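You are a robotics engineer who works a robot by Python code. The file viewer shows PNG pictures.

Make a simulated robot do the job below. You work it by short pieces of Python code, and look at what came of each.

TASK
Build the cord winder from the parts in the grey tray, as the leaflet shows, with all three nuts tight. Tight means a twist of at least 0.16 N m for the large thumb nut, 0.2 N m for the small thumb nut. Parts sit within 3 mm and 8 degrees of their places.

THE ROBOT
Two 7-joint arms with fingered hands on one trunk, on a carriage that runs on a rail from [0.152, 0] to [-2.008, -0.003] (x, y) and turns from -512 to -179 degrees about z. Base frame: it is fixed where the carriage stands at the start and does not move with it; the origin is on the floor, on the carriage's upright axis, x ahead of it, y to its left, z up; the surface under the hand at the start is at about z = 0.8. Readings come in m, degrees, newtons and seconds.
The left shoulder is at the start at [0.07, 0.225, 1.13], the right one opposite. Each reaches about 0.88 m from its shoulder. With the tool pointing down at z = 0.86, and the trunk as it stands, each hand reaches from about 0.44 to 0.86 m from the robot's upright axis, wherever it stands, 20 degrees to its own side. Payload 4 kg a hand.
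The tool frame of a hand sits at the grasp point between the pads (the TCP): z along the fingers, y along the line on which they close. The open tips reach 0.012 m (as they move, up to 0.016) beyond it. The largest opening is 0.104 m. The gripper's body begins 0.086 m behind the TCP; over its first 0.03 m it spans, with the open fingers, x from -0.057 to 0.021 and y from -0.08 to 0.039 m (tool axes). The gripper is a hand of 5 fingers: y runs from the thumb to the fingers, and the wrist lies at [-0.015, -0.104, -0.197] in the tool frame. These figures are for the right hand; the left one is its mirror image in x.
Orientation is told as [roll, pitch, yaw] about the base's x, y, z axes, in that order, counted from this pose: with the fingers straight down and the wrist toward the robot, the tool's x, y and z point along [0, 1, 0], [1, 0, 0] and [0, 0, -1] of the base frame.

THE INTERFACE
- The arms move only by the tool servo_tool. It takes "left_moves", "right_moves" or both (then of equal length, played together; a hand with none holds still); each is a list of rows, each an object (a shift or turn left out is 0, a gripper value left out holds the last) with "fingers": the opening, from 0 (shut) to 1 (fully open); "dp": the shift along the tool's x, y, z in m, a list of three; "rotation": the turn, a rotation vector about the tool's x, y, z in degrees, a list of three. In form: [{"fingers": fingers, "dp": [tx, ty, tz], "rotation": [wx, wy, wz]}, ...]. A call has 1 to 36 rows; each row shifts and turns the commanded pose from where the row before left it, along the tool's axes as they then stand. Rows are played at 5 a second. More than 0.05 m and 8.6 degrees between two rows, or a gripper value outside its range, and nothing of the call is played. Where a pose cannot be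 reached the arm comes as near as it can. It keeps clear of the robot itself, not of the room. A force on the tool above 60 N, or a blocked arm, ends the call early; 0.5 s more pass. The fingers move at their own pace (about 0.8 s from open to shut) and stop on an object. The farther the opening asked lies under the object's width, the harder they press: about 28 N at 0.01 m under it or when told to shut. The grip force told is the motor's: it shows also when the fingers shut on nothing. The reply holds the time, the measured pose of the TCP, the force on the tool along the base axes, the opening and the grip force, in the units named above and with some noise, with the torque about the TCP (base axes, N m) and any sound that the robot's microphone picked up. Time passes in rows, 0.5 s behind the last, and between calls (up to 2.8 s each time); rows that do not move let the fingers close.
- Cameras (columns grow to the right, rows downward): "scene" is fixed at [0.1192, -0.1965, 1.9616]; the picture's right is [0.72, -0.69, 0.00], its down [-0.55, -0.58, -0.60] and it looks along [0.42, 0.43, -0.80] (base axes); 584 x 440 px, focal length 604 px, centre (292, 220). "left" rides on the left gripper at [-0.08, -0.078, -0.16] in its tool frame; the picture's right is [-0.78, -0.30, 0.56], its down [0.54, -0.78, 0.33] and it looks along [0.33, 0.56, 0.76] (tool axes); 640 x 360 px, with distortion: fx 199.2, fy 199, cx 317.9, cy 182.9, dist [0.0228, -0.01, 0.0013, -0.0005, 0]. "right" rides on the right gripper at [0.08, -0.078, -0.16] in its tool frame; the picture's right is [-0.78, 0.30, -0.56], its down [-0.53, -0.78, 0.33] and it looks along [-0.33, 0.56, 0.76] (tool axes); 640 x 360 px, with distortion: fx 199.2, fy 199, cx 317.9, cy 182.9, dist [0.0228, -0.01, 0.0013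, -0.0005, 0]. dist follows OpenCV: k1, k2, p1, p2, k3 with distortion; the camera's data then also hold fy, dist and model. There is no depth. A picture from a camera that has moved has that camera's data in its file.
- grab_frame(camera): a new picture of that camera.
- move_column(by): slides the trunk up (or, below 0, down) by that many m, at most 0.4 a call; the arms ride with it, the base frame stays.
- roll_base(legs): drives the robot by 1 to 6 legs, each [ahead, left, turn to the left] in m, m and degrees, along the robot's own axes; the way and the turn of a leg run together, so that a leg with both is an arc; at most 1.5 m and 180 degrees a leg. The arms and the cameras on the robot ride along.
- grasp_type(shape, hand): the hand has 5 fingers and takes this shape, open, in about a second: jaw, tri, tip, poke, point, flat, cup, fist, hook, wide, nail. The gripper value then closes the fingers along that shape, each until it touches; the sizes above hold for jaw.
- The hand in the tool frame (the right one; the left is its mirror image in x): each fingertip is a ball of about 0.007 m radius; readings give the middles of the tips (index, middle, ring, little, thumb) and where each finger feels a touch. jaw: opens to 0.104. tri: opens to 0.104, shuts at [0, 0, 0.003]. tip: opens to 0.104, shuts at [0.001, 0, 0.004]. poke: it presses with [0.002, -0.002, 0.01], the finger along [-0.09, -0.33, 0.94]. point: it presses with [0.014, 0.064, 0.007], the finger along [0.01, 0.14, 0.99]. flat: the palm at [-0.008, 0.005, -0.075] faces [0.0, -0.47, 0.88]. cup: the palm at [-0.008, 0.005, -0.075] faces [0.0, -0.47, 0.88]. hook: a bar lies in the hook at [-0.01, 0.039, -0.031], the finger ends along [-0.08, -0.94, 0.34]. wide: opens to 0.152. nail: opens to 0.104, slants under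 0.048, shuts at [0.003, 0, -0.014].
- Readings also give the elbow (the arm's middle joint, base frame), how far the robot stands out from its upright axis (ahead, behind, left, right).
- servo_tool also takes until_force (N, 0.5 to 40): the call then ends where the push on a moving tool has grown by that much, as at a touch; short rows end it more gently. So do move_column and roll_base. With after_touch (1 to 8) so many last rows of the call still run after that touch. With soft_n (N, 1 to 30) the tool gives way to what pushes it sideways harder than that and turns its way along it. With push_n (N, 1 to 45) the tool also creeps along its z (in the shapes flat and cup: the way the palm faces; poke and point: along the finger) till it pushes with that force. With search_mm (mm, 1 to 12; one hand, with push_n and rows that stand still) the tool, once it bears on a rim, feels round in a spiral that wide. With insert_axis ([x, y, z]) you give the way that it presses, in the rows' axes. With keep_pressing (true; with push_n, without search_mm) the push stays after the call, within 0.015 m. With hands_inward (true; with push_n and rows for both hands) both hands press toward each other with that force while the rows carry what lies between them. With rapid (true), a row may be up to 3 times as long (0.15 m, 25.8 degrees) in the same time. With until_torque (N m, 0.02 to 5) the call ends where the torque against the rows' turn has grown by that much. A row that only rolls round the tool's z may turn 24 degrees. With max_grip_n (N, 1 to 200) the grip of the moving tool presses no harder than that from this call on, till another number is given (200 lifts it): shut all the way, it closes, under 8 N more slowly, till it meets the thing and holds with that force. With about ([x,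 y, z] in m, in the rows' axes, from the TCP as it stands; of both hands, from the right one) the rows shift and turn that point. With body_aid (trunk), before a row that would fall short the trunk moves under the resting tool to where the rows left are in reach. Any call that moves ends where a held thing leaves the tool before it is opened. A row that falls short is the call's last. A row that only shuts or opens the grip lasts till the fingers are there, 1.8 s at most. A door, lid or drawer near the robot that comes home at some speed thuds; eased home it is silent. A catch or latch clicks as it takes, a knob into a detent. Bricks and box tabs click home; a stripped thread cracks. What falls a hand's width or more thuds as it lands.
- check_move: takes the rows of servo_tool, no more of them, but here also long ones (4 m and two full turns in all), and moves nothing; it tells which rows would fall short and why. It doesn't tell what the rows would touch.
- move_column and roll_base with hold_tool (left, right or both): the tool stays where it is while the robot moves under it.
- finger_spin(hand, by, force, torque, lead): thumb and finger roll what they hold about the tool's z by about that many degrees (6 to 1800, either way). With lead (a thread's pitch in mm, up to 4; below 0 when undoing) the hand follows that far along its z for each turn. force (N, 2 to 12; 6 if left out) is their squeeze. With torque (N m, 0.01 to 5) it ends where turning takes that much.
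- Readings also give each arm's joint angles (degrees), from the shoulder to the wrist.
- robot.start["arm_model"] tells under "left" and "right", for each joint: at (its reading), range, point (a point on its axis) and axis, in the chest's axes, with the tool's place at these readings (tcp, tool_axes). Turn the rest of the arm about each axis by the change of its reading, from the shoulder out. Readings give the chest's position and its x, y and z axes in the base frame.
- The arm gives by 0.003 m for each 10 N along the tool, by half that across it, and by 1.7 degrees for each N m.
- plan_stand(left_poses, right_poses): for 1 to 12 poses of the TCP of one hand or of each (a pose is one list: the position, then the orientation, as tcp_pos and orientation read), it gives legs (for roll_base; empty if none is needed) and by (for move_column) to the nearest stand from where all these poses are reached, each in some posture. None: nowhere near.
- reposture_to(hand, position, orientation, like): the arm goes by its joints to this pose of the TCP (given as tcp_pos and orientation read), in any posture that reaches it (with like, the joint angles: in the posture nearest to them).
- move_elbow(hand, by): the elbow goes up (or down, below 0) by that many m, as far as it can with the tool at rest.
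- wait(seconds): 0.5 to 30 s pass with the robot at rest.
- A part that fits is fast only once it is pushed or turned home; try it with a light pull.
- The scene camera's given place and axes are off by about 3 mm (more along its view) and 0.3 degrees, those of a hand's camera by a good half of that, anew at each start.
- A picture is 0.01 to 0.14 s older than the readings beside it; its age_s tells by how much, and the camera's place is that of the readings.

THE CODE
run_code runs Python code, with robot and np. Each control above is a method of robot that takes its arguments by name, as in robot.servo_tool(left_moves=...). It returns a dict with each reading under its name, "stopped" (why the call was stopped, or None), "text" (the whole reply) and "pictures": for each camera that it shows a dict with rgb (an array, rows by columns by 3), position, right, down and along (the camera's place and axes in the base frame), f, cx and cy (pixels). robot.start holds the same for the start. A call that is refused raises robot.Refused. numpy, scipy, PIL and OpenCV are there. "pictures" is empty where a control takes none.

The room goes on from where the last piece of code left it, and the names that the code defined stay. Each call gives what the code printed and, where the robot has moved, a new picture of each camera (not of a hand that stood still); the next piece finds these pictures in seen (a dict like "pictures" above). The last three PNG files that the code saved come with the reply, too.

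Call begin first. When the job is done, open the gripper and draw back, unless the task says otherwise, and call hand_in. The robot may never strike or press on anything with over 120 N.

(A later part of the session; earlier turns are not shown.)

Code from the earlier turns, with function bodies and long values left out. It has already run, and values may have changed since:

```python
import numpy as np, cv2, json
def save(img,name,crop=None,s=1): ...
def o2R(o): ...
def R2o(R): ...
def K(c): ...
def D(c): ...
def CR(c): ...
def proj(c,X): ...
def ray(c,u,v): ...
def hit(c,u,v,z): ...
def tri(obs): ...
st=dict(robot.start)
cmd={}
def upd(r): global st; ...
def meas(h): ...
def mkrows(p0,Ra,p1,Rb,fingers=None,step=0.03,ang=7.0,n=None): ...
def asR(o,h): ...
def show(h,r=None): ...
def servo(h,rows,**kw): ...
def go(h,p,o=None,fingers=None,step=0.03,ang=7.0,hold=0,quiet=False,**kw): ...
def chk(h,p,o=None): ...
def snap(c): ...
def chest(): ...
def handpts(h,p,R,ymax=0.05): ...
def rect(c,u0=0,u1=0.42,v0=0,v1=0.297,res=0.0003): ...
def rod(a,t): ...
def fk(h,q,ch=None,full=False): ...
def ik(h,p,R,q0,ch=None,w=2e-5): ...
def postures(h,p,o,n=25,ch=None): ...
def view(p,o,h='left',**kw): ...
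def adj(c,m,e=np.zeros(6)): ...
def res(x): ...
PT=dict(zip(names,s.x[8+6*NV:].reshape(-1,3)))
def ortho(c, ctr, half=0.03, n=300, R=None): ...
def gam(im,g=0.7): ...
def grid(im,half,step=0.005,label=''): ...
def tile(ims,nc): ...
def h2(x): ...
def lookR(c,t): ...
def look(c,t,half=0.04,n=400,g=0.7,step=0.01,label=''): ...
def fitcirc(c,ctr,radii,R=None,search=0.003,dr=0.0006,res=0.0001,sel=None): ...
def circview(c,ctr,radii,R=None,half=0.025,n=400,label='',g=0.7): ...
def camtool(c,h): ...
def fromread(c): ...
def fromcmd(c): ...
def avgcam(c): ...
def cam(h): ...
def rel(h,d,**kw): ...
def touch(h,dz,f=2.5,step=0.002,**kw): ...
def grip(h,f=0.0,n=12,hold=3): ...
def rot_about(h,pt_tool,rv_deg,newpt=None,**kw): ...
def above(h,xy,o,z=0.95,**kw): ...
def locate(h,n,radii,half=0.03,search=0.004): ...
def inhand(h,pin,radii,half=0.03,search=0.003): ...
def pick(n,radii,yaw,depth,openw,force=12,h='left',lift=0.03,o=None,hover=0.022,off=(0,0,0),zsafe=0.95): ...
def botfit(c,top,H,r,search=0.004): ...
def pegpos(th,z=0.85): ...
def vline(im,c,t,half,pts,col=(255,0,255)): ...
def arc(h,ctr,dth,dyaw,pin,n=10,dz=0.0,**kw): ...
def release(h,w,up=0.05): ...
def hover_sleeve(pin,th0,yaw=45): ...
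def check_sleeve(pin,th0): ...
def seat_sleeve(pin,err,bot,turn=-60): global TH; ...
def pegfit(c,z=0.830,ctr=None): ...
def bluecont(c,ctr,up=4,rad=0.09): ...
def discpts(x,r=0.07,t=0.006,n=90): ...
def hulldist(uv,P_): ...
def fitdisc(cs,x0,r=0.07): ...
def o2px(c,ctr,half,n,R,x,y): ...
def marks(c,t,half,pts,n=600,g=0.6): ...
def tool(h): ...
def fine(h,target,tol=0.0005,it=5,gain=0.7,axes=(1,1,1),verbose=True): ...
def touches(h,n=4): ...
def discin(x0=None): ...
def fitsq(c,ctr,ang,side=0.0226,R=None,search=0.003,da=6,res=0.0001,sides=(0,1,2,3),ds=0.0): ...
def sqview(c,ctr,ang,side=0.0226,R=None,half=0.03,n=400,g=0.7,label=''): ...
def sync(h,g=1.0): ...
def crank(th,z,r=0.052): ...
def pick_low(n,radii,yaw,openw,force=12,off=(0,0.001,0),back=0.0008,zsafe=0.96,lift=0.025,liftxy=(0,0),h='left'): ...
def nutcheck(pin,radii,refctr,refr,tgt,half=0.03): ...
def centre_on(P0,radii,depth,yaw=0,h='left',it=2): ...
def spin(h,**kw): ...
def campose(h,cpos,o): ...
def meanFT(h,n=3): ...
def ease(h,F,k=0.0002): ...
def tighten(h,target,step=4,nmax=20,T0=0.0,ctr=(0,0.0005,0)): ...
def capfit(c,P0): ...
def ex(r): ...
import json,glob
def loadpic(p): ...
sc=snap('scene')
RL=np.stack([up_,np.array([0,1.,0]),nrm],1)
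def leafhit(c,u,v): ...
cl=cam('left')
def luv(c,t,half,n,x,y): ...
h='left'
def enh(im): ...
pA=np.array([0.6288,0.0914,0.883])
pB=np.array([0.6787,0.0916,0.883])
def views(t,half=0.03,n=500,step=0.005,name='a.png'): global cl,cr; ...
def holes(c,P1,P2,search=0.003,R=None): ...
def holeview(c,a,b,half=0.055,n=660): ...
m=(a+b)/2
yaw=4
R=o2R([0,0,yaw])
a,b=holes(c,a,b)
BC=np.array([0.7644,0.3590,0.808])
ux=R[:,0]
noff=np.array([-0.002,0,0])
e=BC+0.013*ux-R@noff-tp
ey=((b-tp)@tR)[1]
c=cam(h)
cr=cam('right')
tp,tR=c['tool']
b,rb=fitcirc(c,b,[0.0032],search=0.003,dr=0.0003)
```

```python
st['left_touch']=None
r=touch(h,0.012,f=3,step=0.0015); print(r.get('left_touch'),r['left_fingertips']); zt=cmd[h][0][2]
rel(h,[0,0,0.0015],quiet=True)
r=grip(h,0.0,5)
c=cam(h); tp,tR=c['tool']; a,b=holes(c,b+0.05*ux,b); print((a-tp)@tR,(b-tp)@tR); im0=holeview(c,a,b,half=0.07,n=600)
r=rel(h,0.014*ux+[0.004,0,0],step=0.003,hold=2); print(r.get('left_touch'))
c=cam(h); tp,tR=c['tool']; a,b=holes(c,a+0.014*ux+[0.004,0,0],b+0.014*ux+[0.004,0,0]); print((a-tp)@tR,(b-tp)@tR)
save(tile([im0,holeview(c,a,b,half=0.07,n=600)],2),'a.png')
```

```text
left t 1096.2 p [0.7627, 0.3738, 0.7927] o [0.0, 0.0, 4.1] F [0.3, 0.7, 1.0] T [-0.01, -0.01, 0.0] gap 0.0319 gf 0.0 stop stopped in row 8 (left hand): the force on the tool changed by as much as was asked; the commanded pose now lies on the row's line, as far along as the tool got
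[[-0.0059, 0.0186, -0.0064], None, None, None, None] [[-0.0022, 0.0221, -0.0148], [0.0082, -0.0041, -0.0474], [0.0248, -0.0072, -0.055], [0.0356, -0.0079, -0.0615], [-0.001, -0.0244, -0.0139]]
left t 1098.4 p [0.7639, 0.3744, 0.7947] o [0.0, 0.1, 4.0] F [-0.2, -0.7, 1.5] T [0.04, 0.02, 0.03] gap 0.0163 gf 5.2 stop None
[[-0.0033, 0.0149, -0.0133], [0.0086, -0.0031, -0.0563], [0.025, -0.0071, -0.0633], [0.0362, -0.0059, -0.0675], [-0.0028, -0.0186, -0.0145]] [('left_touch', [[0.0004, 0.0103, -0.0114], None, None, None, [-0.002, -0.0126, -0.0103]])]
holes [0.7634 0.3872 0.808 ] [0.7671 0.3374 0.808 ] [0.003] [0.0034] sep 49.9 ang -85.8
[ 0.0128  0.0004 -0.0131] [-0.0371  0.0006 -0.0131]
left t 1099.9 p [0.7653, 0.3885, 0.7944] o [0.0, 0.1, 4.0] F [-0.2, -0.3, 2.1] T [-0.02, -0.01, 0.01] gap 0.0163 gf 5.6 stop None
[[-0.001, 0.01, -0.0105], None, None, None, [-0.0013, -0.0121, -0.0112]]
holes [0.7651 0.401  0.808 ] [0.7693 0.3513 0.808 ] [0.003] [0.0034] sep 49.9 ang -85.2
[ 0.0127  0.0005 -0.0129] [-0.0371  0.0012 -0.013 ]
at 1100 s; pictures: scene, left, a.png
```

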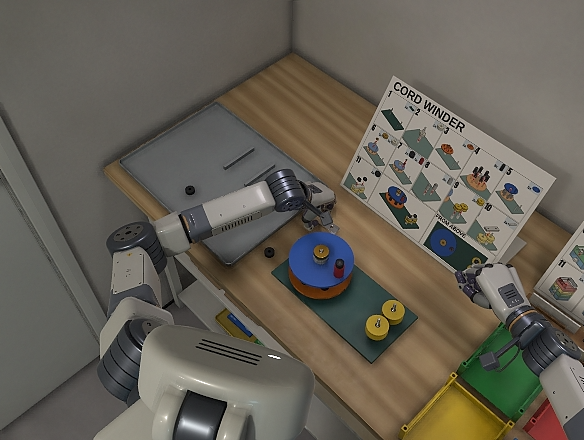

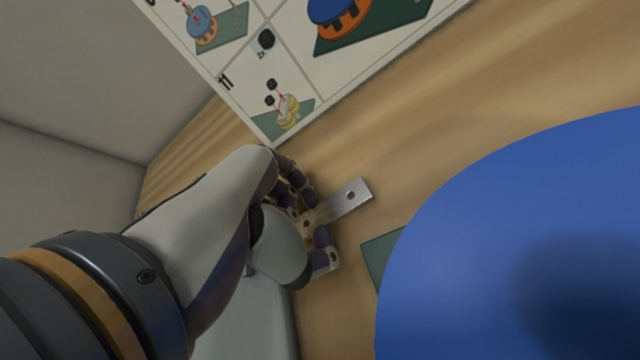

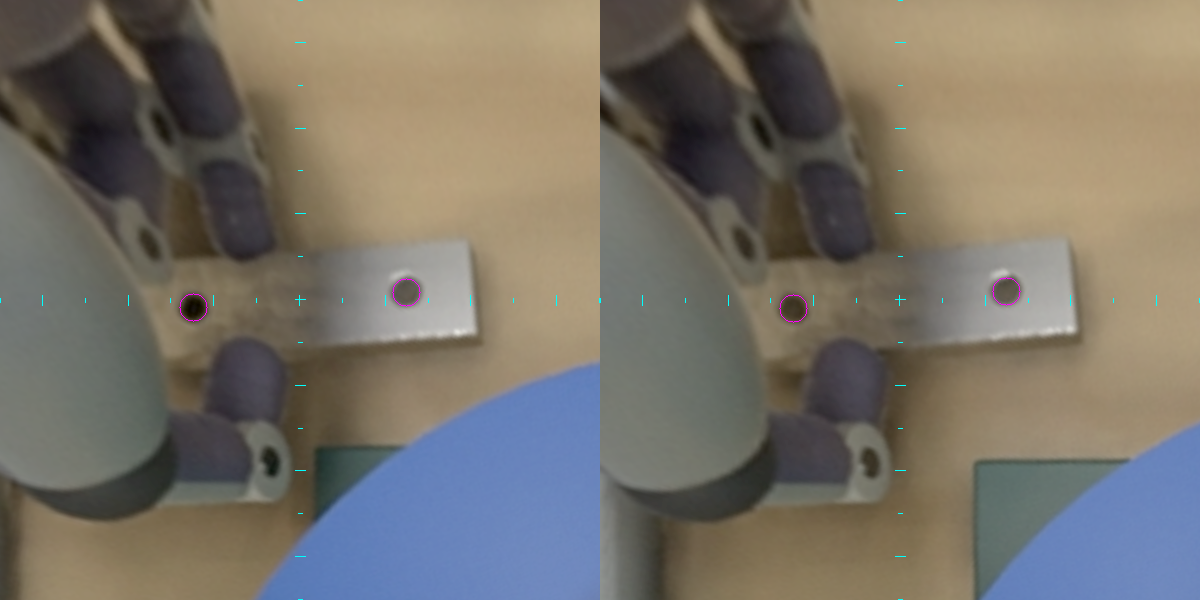

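```python
r=servo(h,[{'fingers':0.033/0.104}]+[{}]*3); rel(h,[0,0,0.002],quiet=True)
rel(h,-0.0112*ux+0.0008*R[:,1],step=0.004,hold=2)
c=cam(h); tp,tR=c['tool']; a,b=holes(c,a,b); q=((a+b)/2-tp)@tR; print(q)
rel(h,0.8*((q[0]+0.001)*ux+q[1]*R[:,1]),quiet=True)
r=servo(h,[{}]*5,push_n=3); show(h,r)
r=servo(h,[{'fingers':0.0}]+[{}]*4,push_n=3,max_grip_n=5); cmd[h]=meas(h); show(h,r); print(r.get('left_touch'),r['left_fingertips'])
c=cam(h); tp,tR=c['tool']; a,b=holes(c,a,b); qa,qb=(a-tp)@tR,(b-tp)@tR; print(qa,qb); im0=holeview(c,a,b,half=0.07,n=600)
r=rel(h,[0,0,0.016],step=0.008,hold=3); print(r.get('left_touch'),r['left_fingertips'])
c=cam(h); tp,tR=c['tool']; a,b=holes(c,tp+tR@qa,tp+tR@qb); print((a-tp)@tR,(b-tp)@tR); cr=cam('right')
save(tile([im0,holeview(c,a,b,half=0.07,n=600),look(cr,[0.76,0.37,0.825],0.06,600,step=0.01)],3),'a.png')
```

```text
left t 1103.4 p [0.7669, 0.3774, 0.797] o [0.0, 0.1, 4.0] F [0.0, -0.5, 0.0] T [-0.03, 0.0, 0.0] gap 0.0317 gf 0.0 stop None
holes [0.7655 0.401  0.808 ] [0.7699 0.3513 0.808 ] [0.003] [0.0032] sep 49.9 ang -84.9
[-0.0009  0.0005 -0.0114]
left t 1105.3 p [0.7685, 0.3779, 0.7925] o [0.1, -0.1, 4.1] F [0.0, 0.0, 3.1] T [0.01, -0.03, -0.01] gap 0.0332 gf 0.1 stop None
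left t 1106.8 p [0.7683, 0.3776, 0.7923] o [0.1, 0.0, 4.0] F [-0.6, 0.0, 3.5] T [0.0, -0.05, 0.0] gap 0.019 gf 4.9 stop None
[[-0.0018, 0.012, -0.0113], None, None, None, [-0.0014, -0.0118, -0.0135]] [[-0.0032, 0.0159, -0.0141], [0.009, -0.0037, -0.0529], [0.0251, -0.007, -0.0609], [0.0362, -0.0077, -0.0665], [-0.0022, -0.0172, -0.0154]]
holes [0.7684 0.3984 0.808 ] [0.7713 0.3511 0.808 ] [0.0034] [0.0034] sep 47.4 ang -86.5
[ 0.0207  0.0019 -0.0154] [-0.0266  0.0014 -0.0155]
left t 1107.9 p [0.7675, 0.3778, 0.8082] o [0.2, 0.1, 4.1] F [0.1, 0.1, -0.1] T [0.03, -0.01, -0.01] gap 0.0184 gf 5.0 stop None
[[-0.0018, 0.011, -0.0122], None, None, None, [-0.0012, -0.0109, -0.0135]] [[-0.0032, 0.0159, -0.0141], [0.0091, -0.0035, -0.0576], [0.0247, -0.0057, -0.0636], [0.036, -0.0063, -0.0684], [-0.0022, -0.0172, -0.0154]]
holes [0.7671 0.3996 0.8237] [0.7703 0.3511 0.8236] [0.0032] [0.003] sep 48.6 ang -86.2
[ 0.0216  0.002  -0.0154] [-0.0269  0.0017 -0.0155]
at 1108 s; pictures: scene, left, a.png
```

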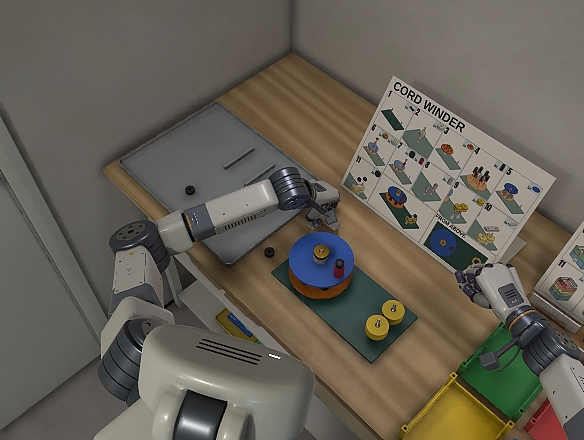

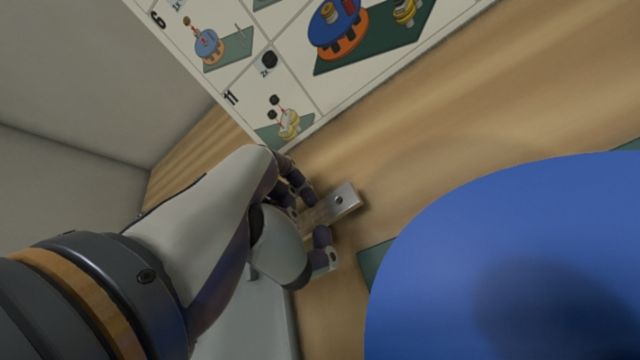

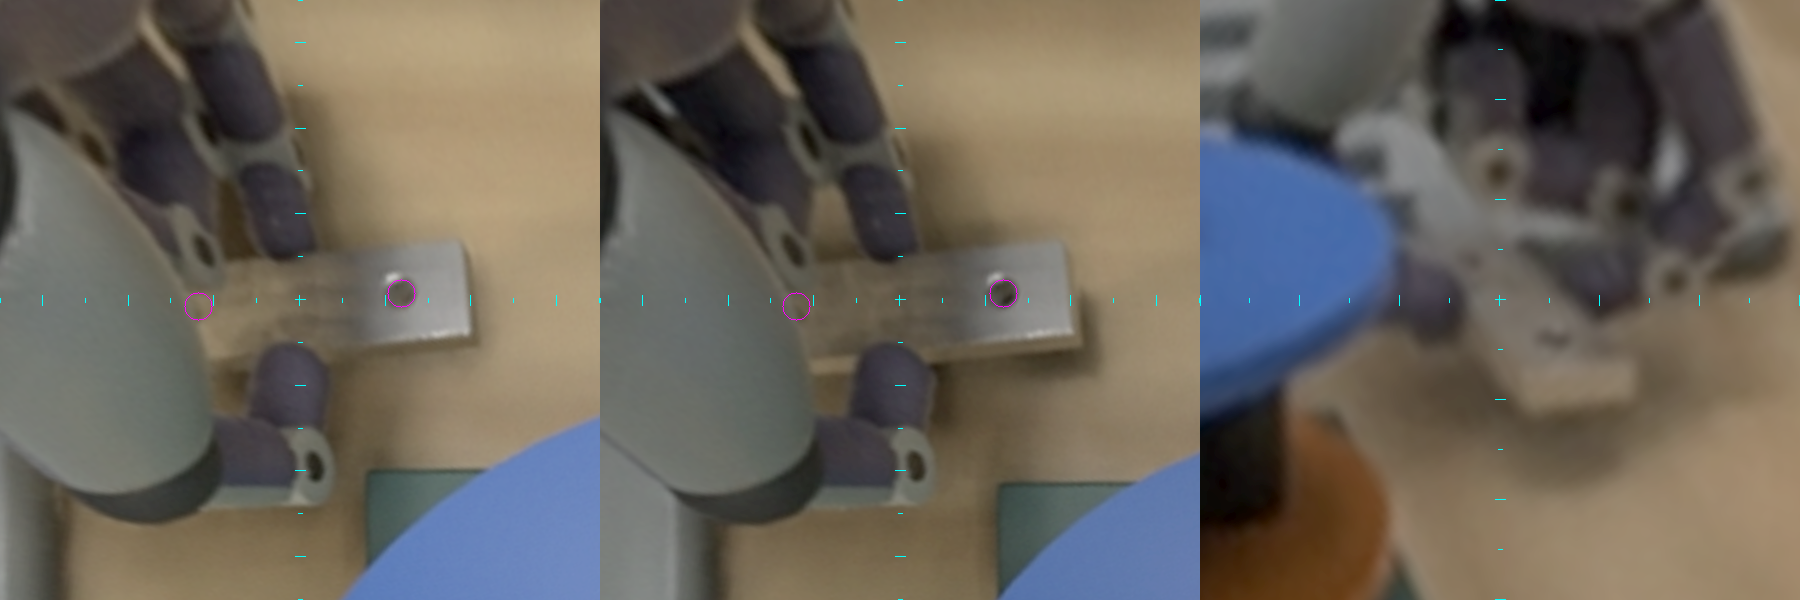

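```python
qb=np.array([-0.0268,0.0016,-0.0155]); qc=qb+[0.025,0,0]
Ro=o2R([0,0,-90]); PM=(pA+pB)/2+[0.0015,0,0]
rel(h,[0,0,0.13],step=0.008,quiet=True)
r=go(h,[0.75,0.27,0.94],[0,0,-40],step=0.01,ang=4); assert not r['stopped']
r=go(h,np.r_[PM[:2]-(Ro@qc)[:2],0.94],Ro,step=0.01,ang=4,hold=1); assert not r['stopped']; print(r.get('left_touch'))
sync(h,0.6)
r=go(h,np.r_[PM[:2]-(Ro@qc)[:2],0.886],Ro,step=0.006,hold=3,until_force=3); print(r.get('left_touch'))
views(PM+[0,0,0.005],half=0.055,n=660,step=0.005);
c=cl; tp,tR=c['tool']; b,rb=fitcirc(c,tp+tR@qb,[0.0033],search=0.003,dr=0.0003); print(b,(b-tp)@tR)
```

```text
left t 1114.5 p [0.7488, 0.2696, 0.9388] o [0.1, 0.1, -40.3] F [0.2, -0.3, 0.0] T [0.02, 0.0, 0.0] gap 0.0184 gf 5.1 stop None
left t 1119.0 p [0.6561, 0.0923, 0.9387] o [-0.2, -0.1, -90.2] F [-0.1, -0.4, -0.3] T [0.0, 0.02, 0.0] gap 0.0184 gf 4.6 stop None
[[-0.0008, 0.0105, -0.0116], None, None, None, [-0.0008, -0.0122, -0.0128]]
sync [-1.3 -1.1 -1.4]
left t 1121.9 p [0.6577, 0.0933, 0.8866] o [-0.2, -0.1, -90.2] F [-0.8, 0.2, -1.4] T [-0.02, 0.01, 0.02] gap 0.0184 gf 5.0 stop None
[[-0.0011, 0.0098, -0.0115], None, None, None, [-0.0013, -0.0117, -0.0134]]
[0.6311 0.0926 0.9027] [-0.0265  0.0004 -0.0155]
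at 1122 s; pictures: scene, left, a.png
```

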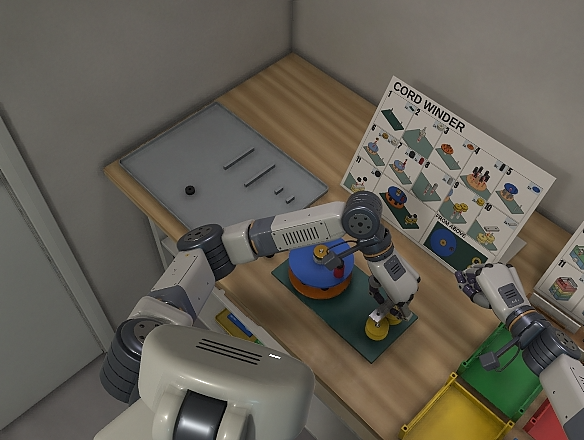

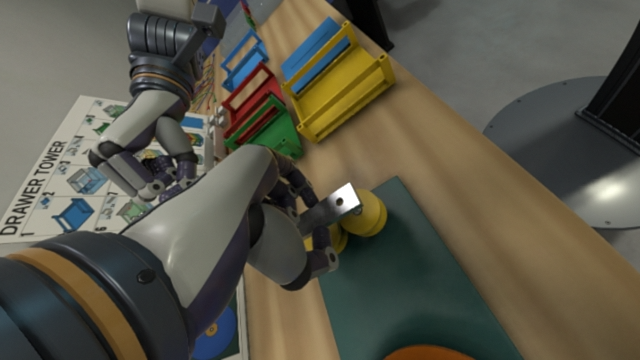

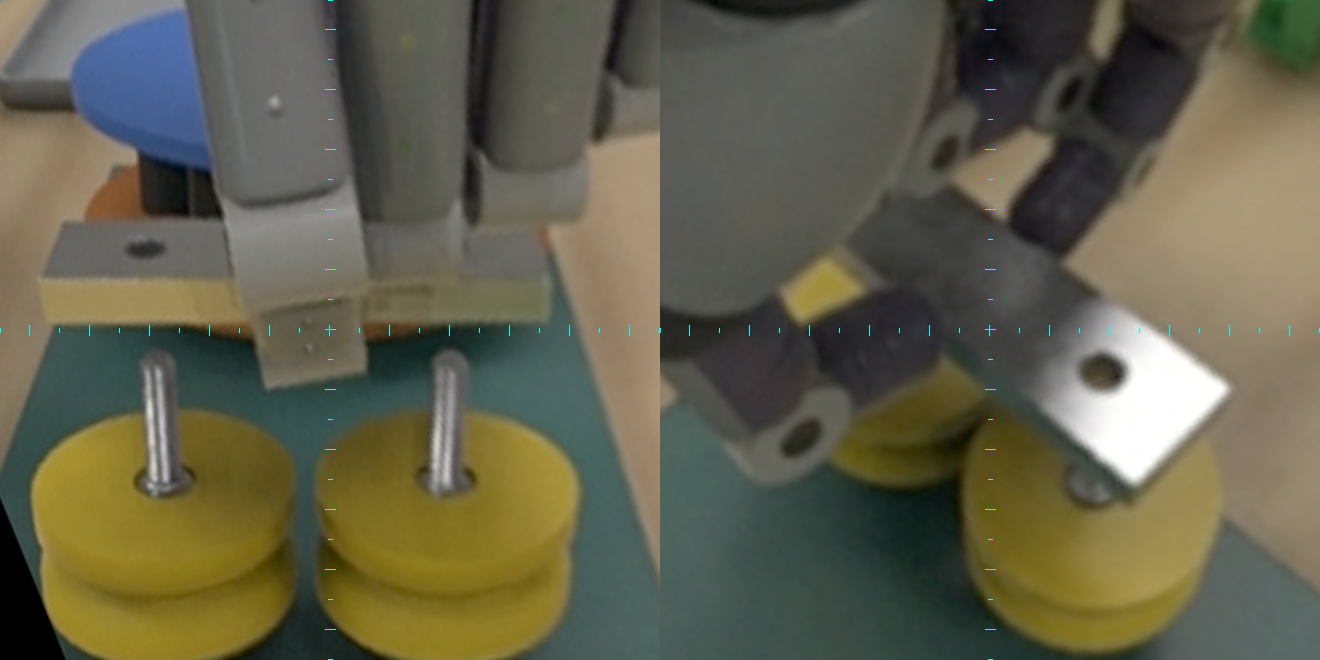

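```python
ra,rr=fitcirc(c,np.r_[pA[:2],0.8575],[0.0232],search=0.004,dr=0.0004,sel=lambda t:(t>90)&(t<260)); print('rollerA',ra,rr,'hole',b,'cam',c['position'])
def lat(c,p,q):
    v=(p-c['position'])[:2]; v/=np.linalg.norm(v); n=np.array([-v[1],v[0]]); return n,(q-p)[:2]@n
print(lat(c,b,ra))
im=grid(gam(ortho(c,b+[0.015,0,0],0.035,700)),0.035,0.005,'')
im2=grid(gam(ortho(c,np.r_[PM[:2],0.8575],0.06,700)),0.06,0.005,'')
save(tile([im,im2],2),'a.png')
```

```text
rollerA [0.6286 0.0953 0.8575] [0.0228] hole [0.6311 0.0926 0.9027] cam [0.5804 0.1691 1.047 ]
(array([0.8334, 0.5527]), np.float64(-0.000577036021390997))
at 1122 s; pictures: a.png
```

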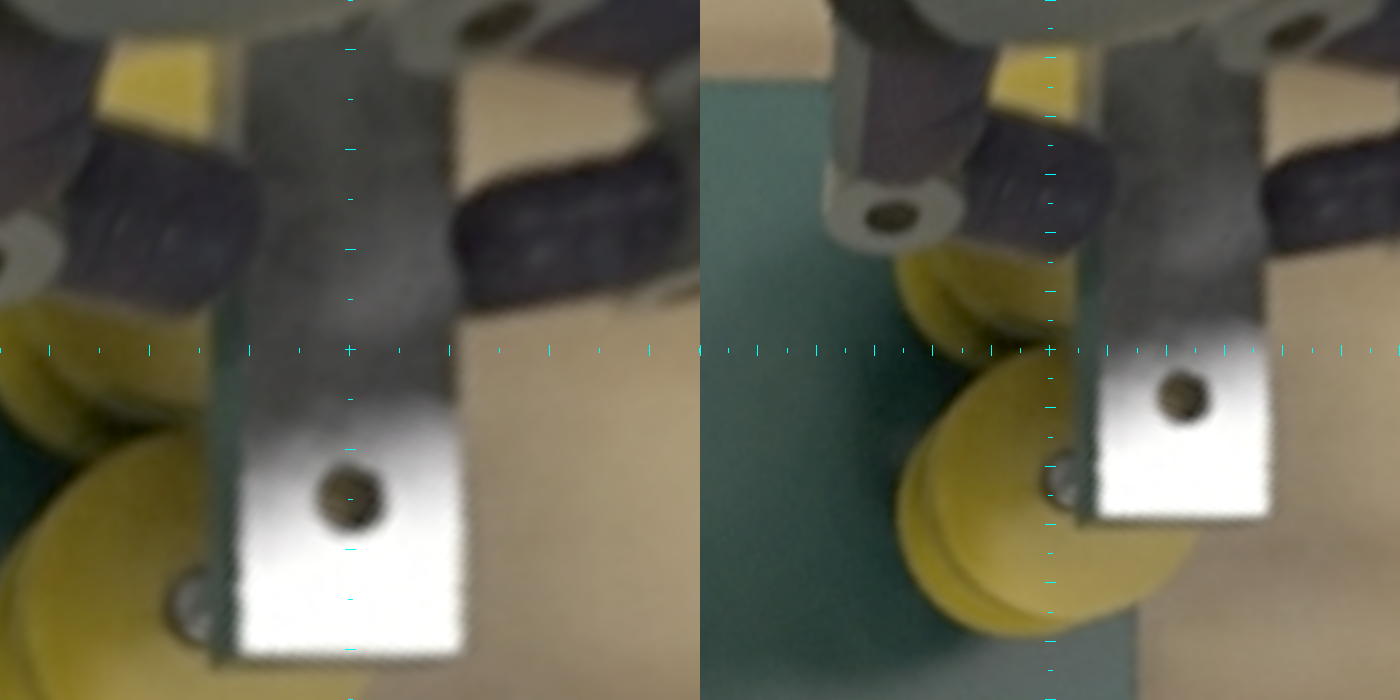

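```python
P0=np.array([0.6333,0.088,0.8575])
ra,rr=fitcirc(c,P0,[0.0232],search=0.002,dr=0.0008,sel=lambda t:(t>70)&(t<215)); print('rollerA',ra,rr)
rh,rr2=fitcirc(c,P0,[0.0053],search=0.002,dr=0.0003,sel=lambda t:(t>20)&(t<160)); print('hole',rh,rr2)
print(lat(c,b,ra),lat(c,b,rh), c['tool'][0], R2o(c['tool'][1]), c['tcp'][0])
save(tile([circview(c,ra,rr,half=0.035,n=600),circview(c,rh,rr2,half=0.015,n=600)],2),'a.png')
```

```text
rollerA [0.6321 0.0881 0.8575] [0.023]
hole [0.6329 0.0864 0.8575] [0.005]
(array([0.8334, 0.5527]), np.float64(-0.0016521285008891922)) (array([0.8334, 0.5527]), np.float64(-0.0019165089746806035)) [0.6575 0.093  0.8871] [ -0.2058  -0.0659 -90.1278] [0.6577 0.0933 0.8866]
at 1122 s; pictures: a.png
```

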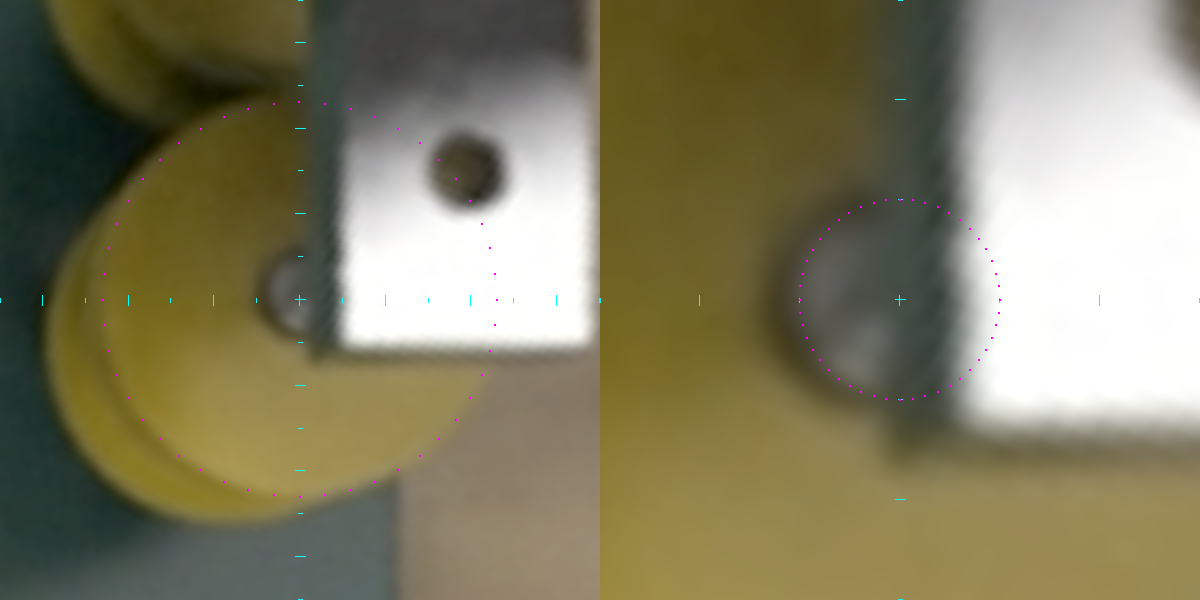

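```python
rel(h,[0.0009,-0.0042,0],quiet=True)
r=rel(h,[0,0,-0.008],step=0.002,until_force=2,hold=3)
ims=views(PM+[0,0,0.0],half=0.055,n=660,step=0.005)
c=cl; tp,tR=c['tool']; b,rb=fitcirc(c,tp+tR@qb,[0.0033],search=0.003,dr=0.0003); print(b,(b-tp)@tR)
ra,rr=fitcirc(c,P0,[0.0232],search=0.003,dr=0.0005,sel=lambda t:(t>60)&(t<215)); print('rollerA',ra,rr,lat(c,b,ra))
save(tile([circview(c,ra,rr,half=0.035,n=500),grid(gam(ortho(c,b,0.02,500)),0.02,0.005,'')],2),'b.png')
```

```text
left t 1124.0 p [0.6569, 0.0893, 0.8777] o [-0.2, -0.1, -90.2] F [0.2, -0.9, -1.0] T [0.0, 0.01, 0.01] gap 0.0184 gf 4.6 stop None
[0.6303 0.0889 0.8939] [-0.0264  0.0005 -0.0155]
rollerA [0.6305 0.0904 0.8575] [0.0237] (array([0.8331, 0.5532]), np.float64(0.0010018989370065789))
at 1124 s; pictures: scene, left, a.png, b.png
```

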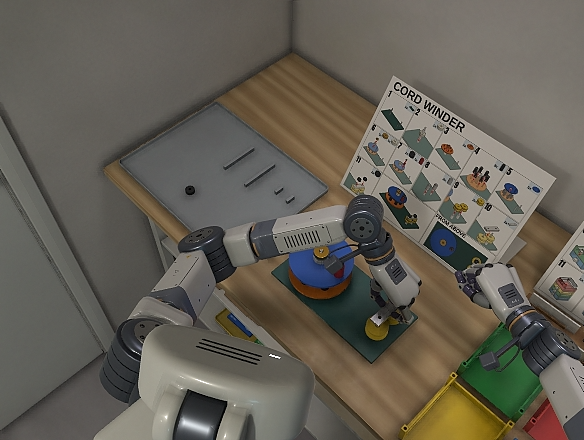

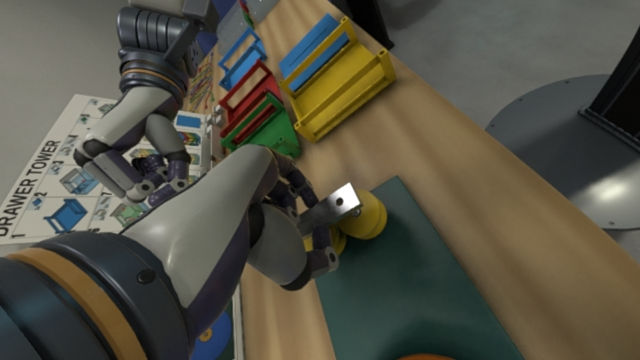

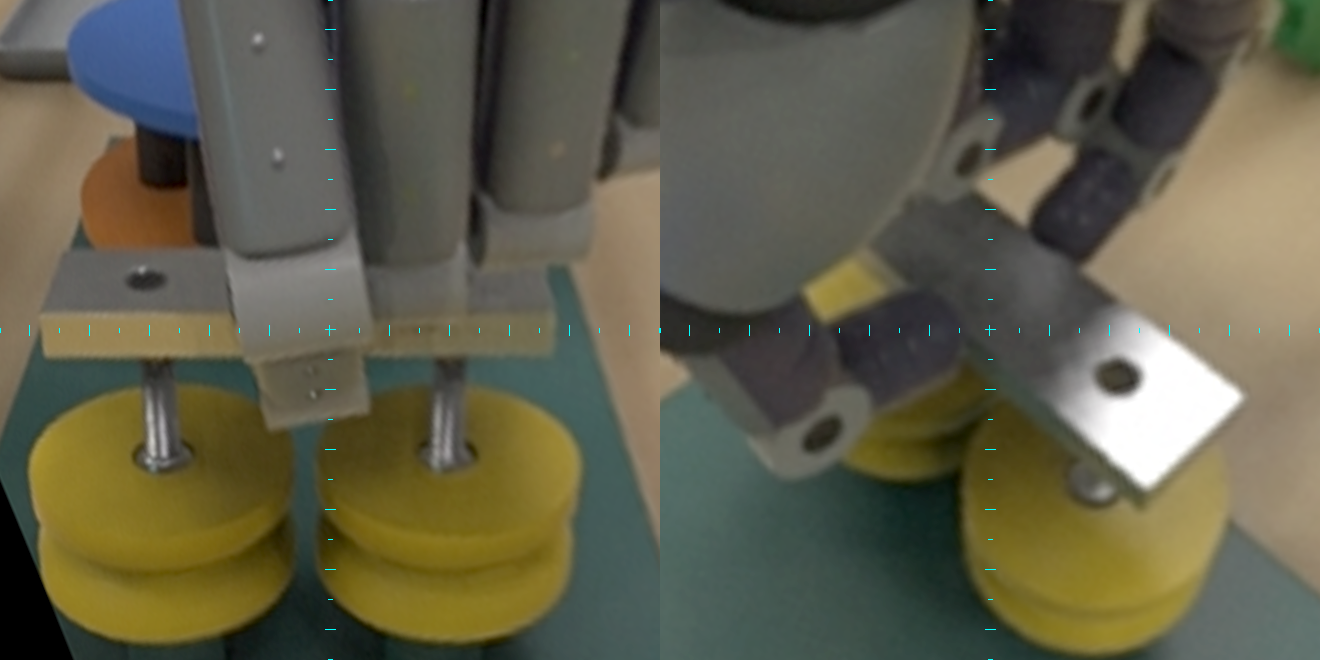

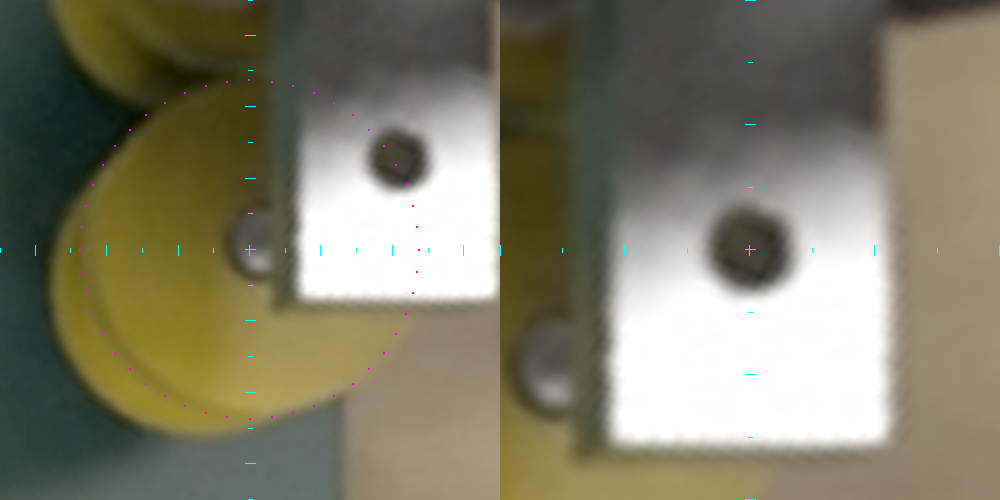

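```python
rel(h,[0.0008,0,0],quiet=True)
r=touch(h,0.012,f=2,step=0.001); print(r.get('left_touch'))
ims=views(PM+[0,0,-0.005],half=0.055,n=660,step=0.005)
```

```text
left t 1127.3 p [0.6588, 0.0893, 0.8664] o [-0.2, -0.1, -90.2] F [-1.1, 0.2, -0.5] T [-0.01, 0.0, 0.04] gap 0.0184 gf 5.0 stop None
[[-0.0006, 0.0097, -0.0128], None, None, None, [-0.0012, -0.0117, -0.0132]]
at 1127 s; pictures: scene, left, a.png
```

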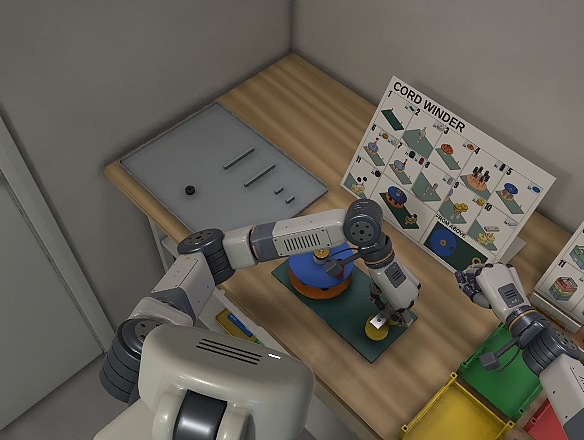

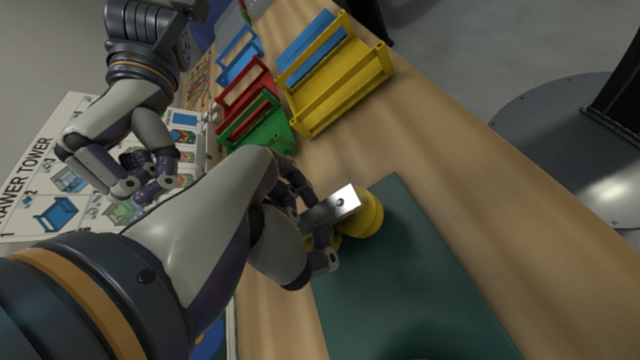

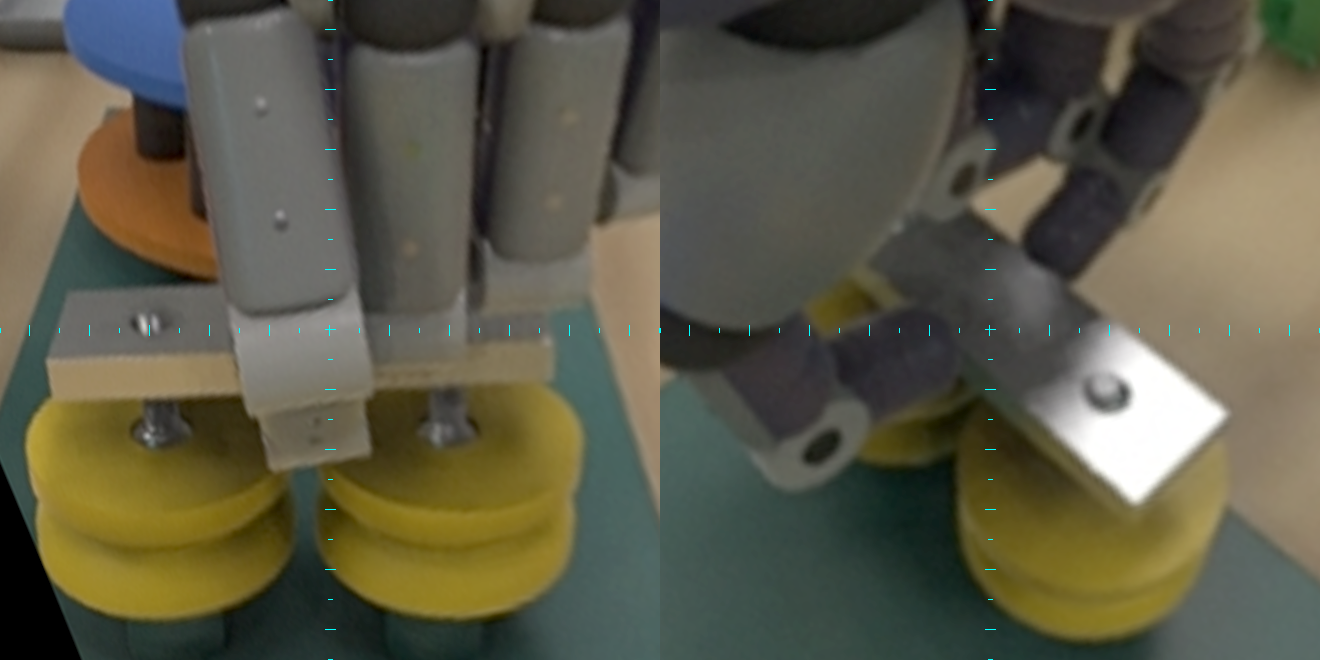

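```python
r=touch(h,0.019,f=2.5,step=0.001); print(r.get('left_touch'))
ims=views(PM+[0,0,-0.015],half=0.055,n=660,step=0.005)
```

```text
left t 1131.2 p [0.6587, 0.0893, 0.8513] o [-0.2, -0.1, -90.2] F [-0.9, 0.1, 1.1] T [0.0, 0.0, 0.03] gap 0.0184 gf 5.5 stop stopped in row 17 (left hand): the force on the tool changed by as much as was asked; the commanded pose now lies on the row's line, as far along as the tool got
[[-0.0004, 0.0102, -0.0117], None, None, None, [-0.0012, -0.0125, -0.0126]]
at 1131 s; pictures: scene, left, a.png
```

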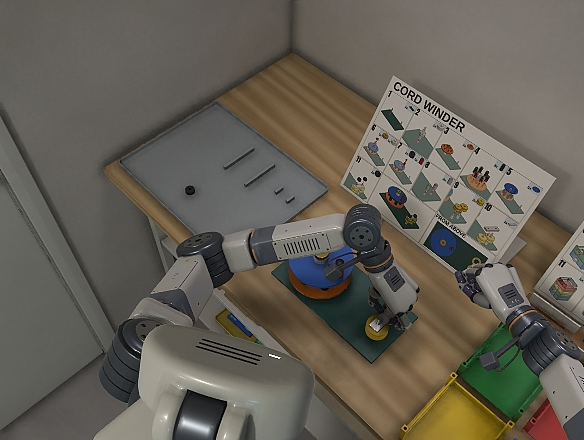

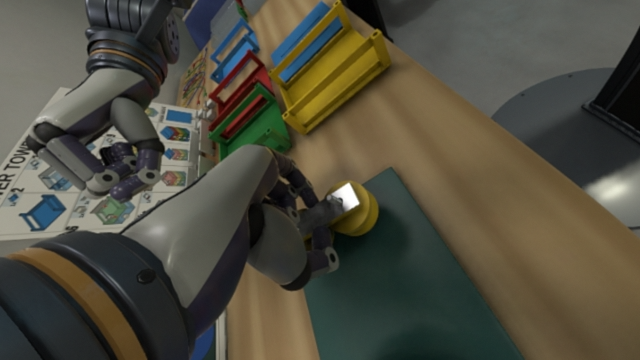

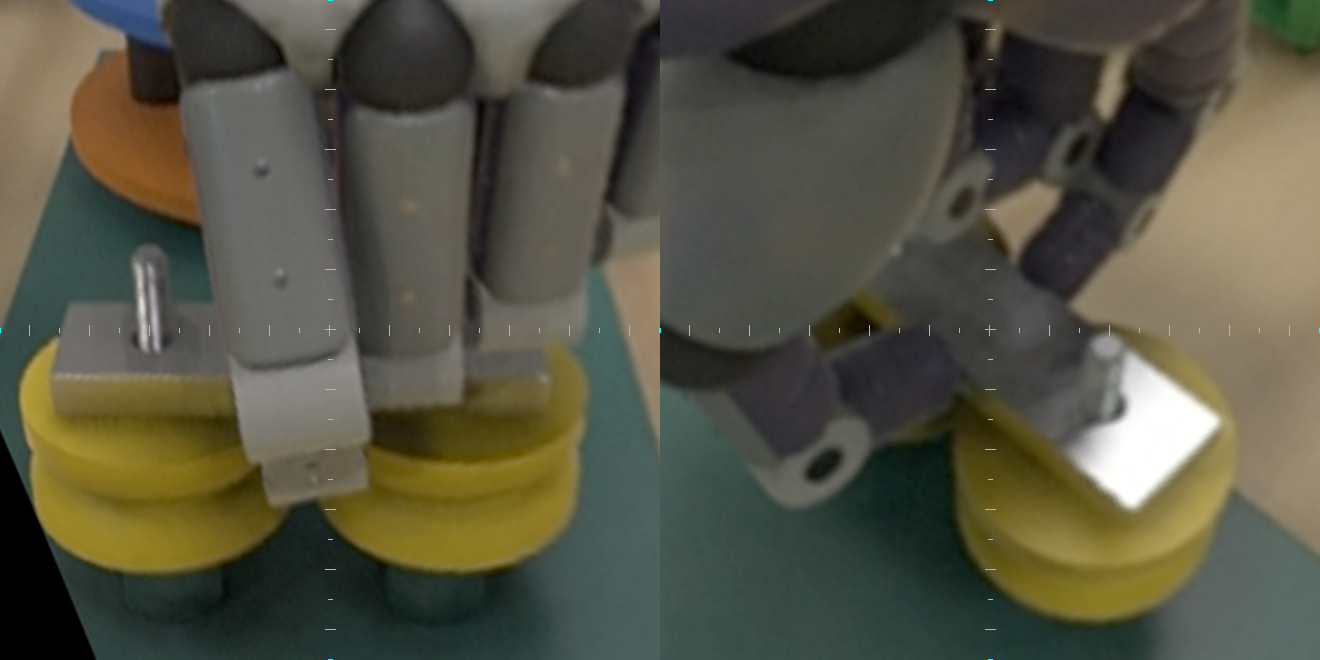

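```python
r=release(h,0.036,up=0.07); print(ex(r))
ims=views(PM+[0,0,-0.02],half=0.055,n=660,step=0.005)
```

```text
[]
at 1134 s; pictures: scene, left, a.png
```

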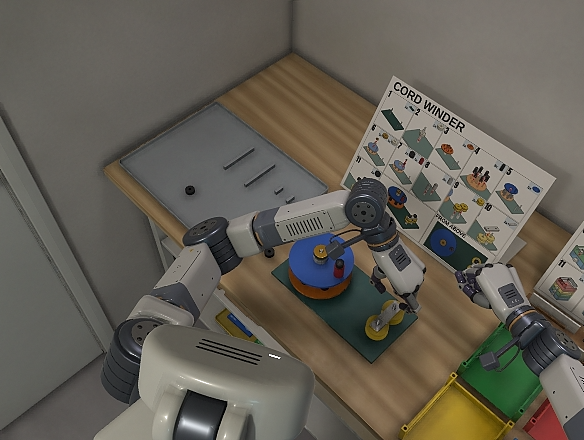

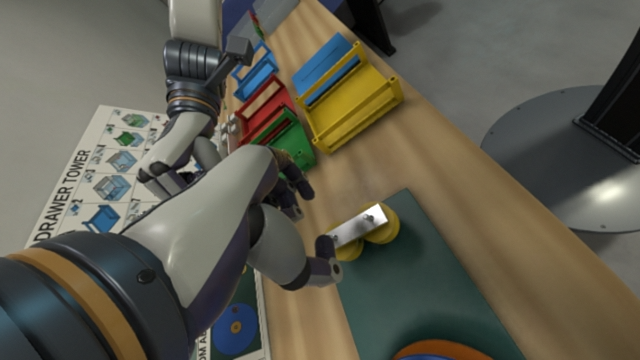

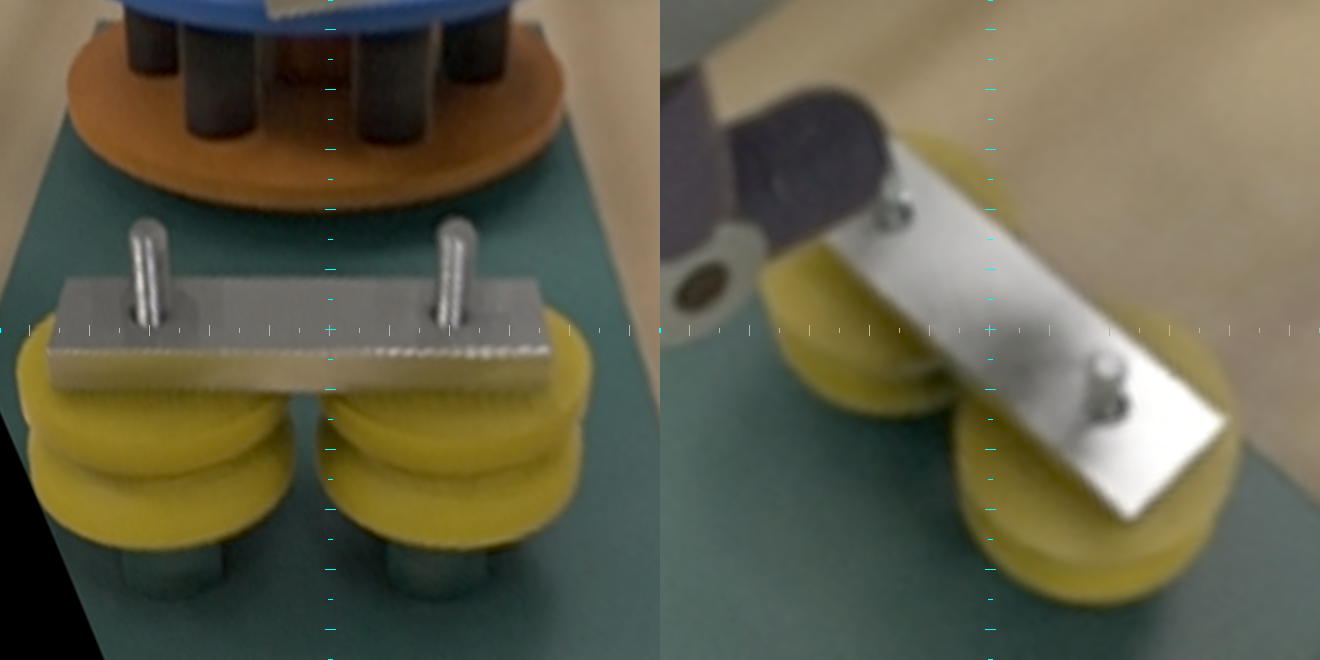

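```python
def bestviews(P,R,nmax=6,half=0.05,n=440,minsep=6,fn=None,rng=None):
    cand=[]
    for p in glob.glob('pics/*_left.json')+glob.glob('pics/*_right.json'):
        d=json.load(open(p)); v=P-np.array(d['position']); dist=np.linalg.norm(v); v/=dist
        if v@np.array(d['along'])<0.4: continue
        d2={k:(np.array(x) if isinstance(x,list) else x) for k,x in d.items()}
        Rv=R if R is not None else lookR(d2,P)
        uv=proj(d2,[P,P+0.01*Rv[:,0],P+0.01*Rv[:,1]])
        if not(30<uv[0,0]<610 and 25<uv[0,1]<335): continue
        if 'left' in p and uv[0,0]<300 and uv[0,1]>140+max(0,(230-uv[0,0]))*0.45: continue
        if 'right' in p and uv[0,0]>330 and uv[0,1]>140: continue
        A=abs(np.linalg.det(np.stack([uv[1]-uv[0],uv[2]-uv[0]])))
        if fn: A=A*fn(v)
        cand.append((A,p,uv[0].round()))
    cand.sort(key=lambda x:-x[0]); ims=[]; used=[]
    for A,p,uv in cand:
        if any(np.linalg.norm(uv-u)<minsep for u in used): continue
        used.append(uv); c_=loadpic(p); print(p,round(A),uv)
        ims.append(gam(ortho(c_,P,half,n,R if R is not None else lookR(c_,P)),0.7))
        if len(ims)==nmax: break
    return ims
P11=leafhit(sc,357,185); print(P11)
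ims=bestviews(P11,RL,3,0.05)
ims+=bestviews(PT['nut2']-[0,0,0.006],None,3,0.025,fn=lambda v:(1-v[2]**2)**3,minsep=25)
save(tile(ims,3),'a.png')
```

```text
[0.8946 0.3831 0.8344]
pics/848_left.json 179 [511. 107.]
pics/394_left.json 154 [567. 212.]
pics/275_left.json 148 [482.  47.]
pics/742_right.json 33 [ 88. 168.]
pics/1139_right.json 27 [124. 124.]
pics/1099_left.json 12 [519.  84.]
at 1134 s; pictures: a.png
```

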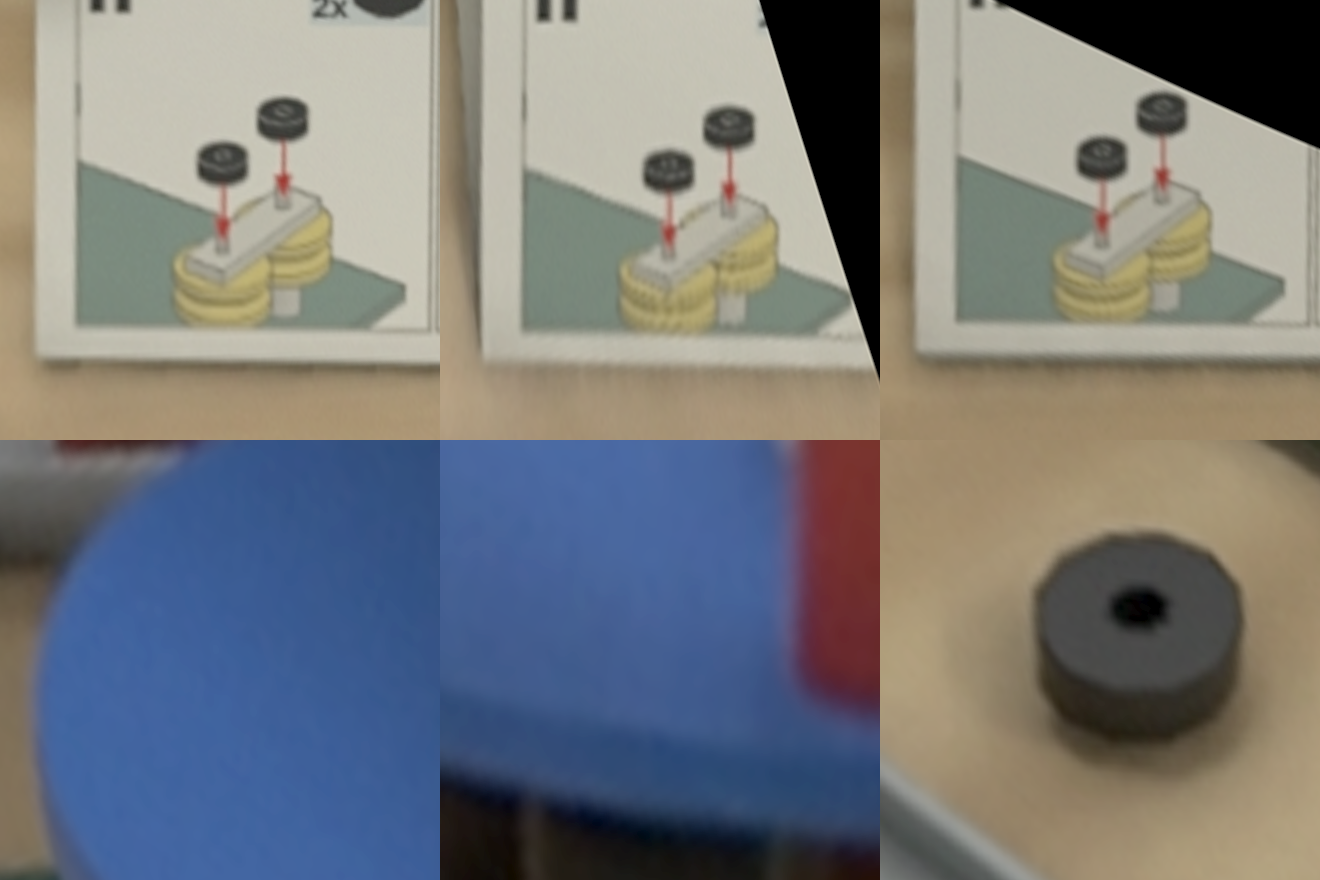

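```python
NUT=[0.0033,0.0118]
rel(h,[0,0,0.045],step=0.015,quiet=True)
upd(robot.grasp_type(shape='tri',hand='left'))
go(h,[0.63,0.25,0.975],[0,0,-30],fingers=0.038/0.104,quiet=True)
yaw=0; R=o2R([0,0,yaw]); off=np.array([0,0.0008,0])
above(h,PT['nut2'],[0,0,yaw],z=0.975); sync(h,0.6)
go(h,PT['nut2']+[0,0,0.028],R,hold=3,step=0.02,quiet=True)
p_,im0,c=locate(h,'nut2',NUT); tp,tR=c['tool']; e=p_-tp-tR@off
rel(h,[0.85*e[0],0.85*e[1],-0.014],step=0.006,quiet=True,hold=2)
c=cam(h); p_,rr=fitcirc(c,p_,NUT); tp,tR=c['tool']; e=p_-tp-tR@off; print('resid',(e*1000).round(1),rr)
save(tile([im0,circview(c,p_,rr,half=0.03),look(c,p_-[0,0,0.005],0.03,400,step=0.005)],3),'a.png')
```

```text
sync [-0.6 -1.   1.8]
nut2 seen [0.6135 0.3995 0.8158] [0.0029, 0.0118] shift [0.6 1.9 0. ] tool-cmd [-1.1  2.4  0.8]
resid [ -0.8  -0.  -13.4] [0.0031, 0.0116]
at 1143 s; pictures: scene, left, a.png
```

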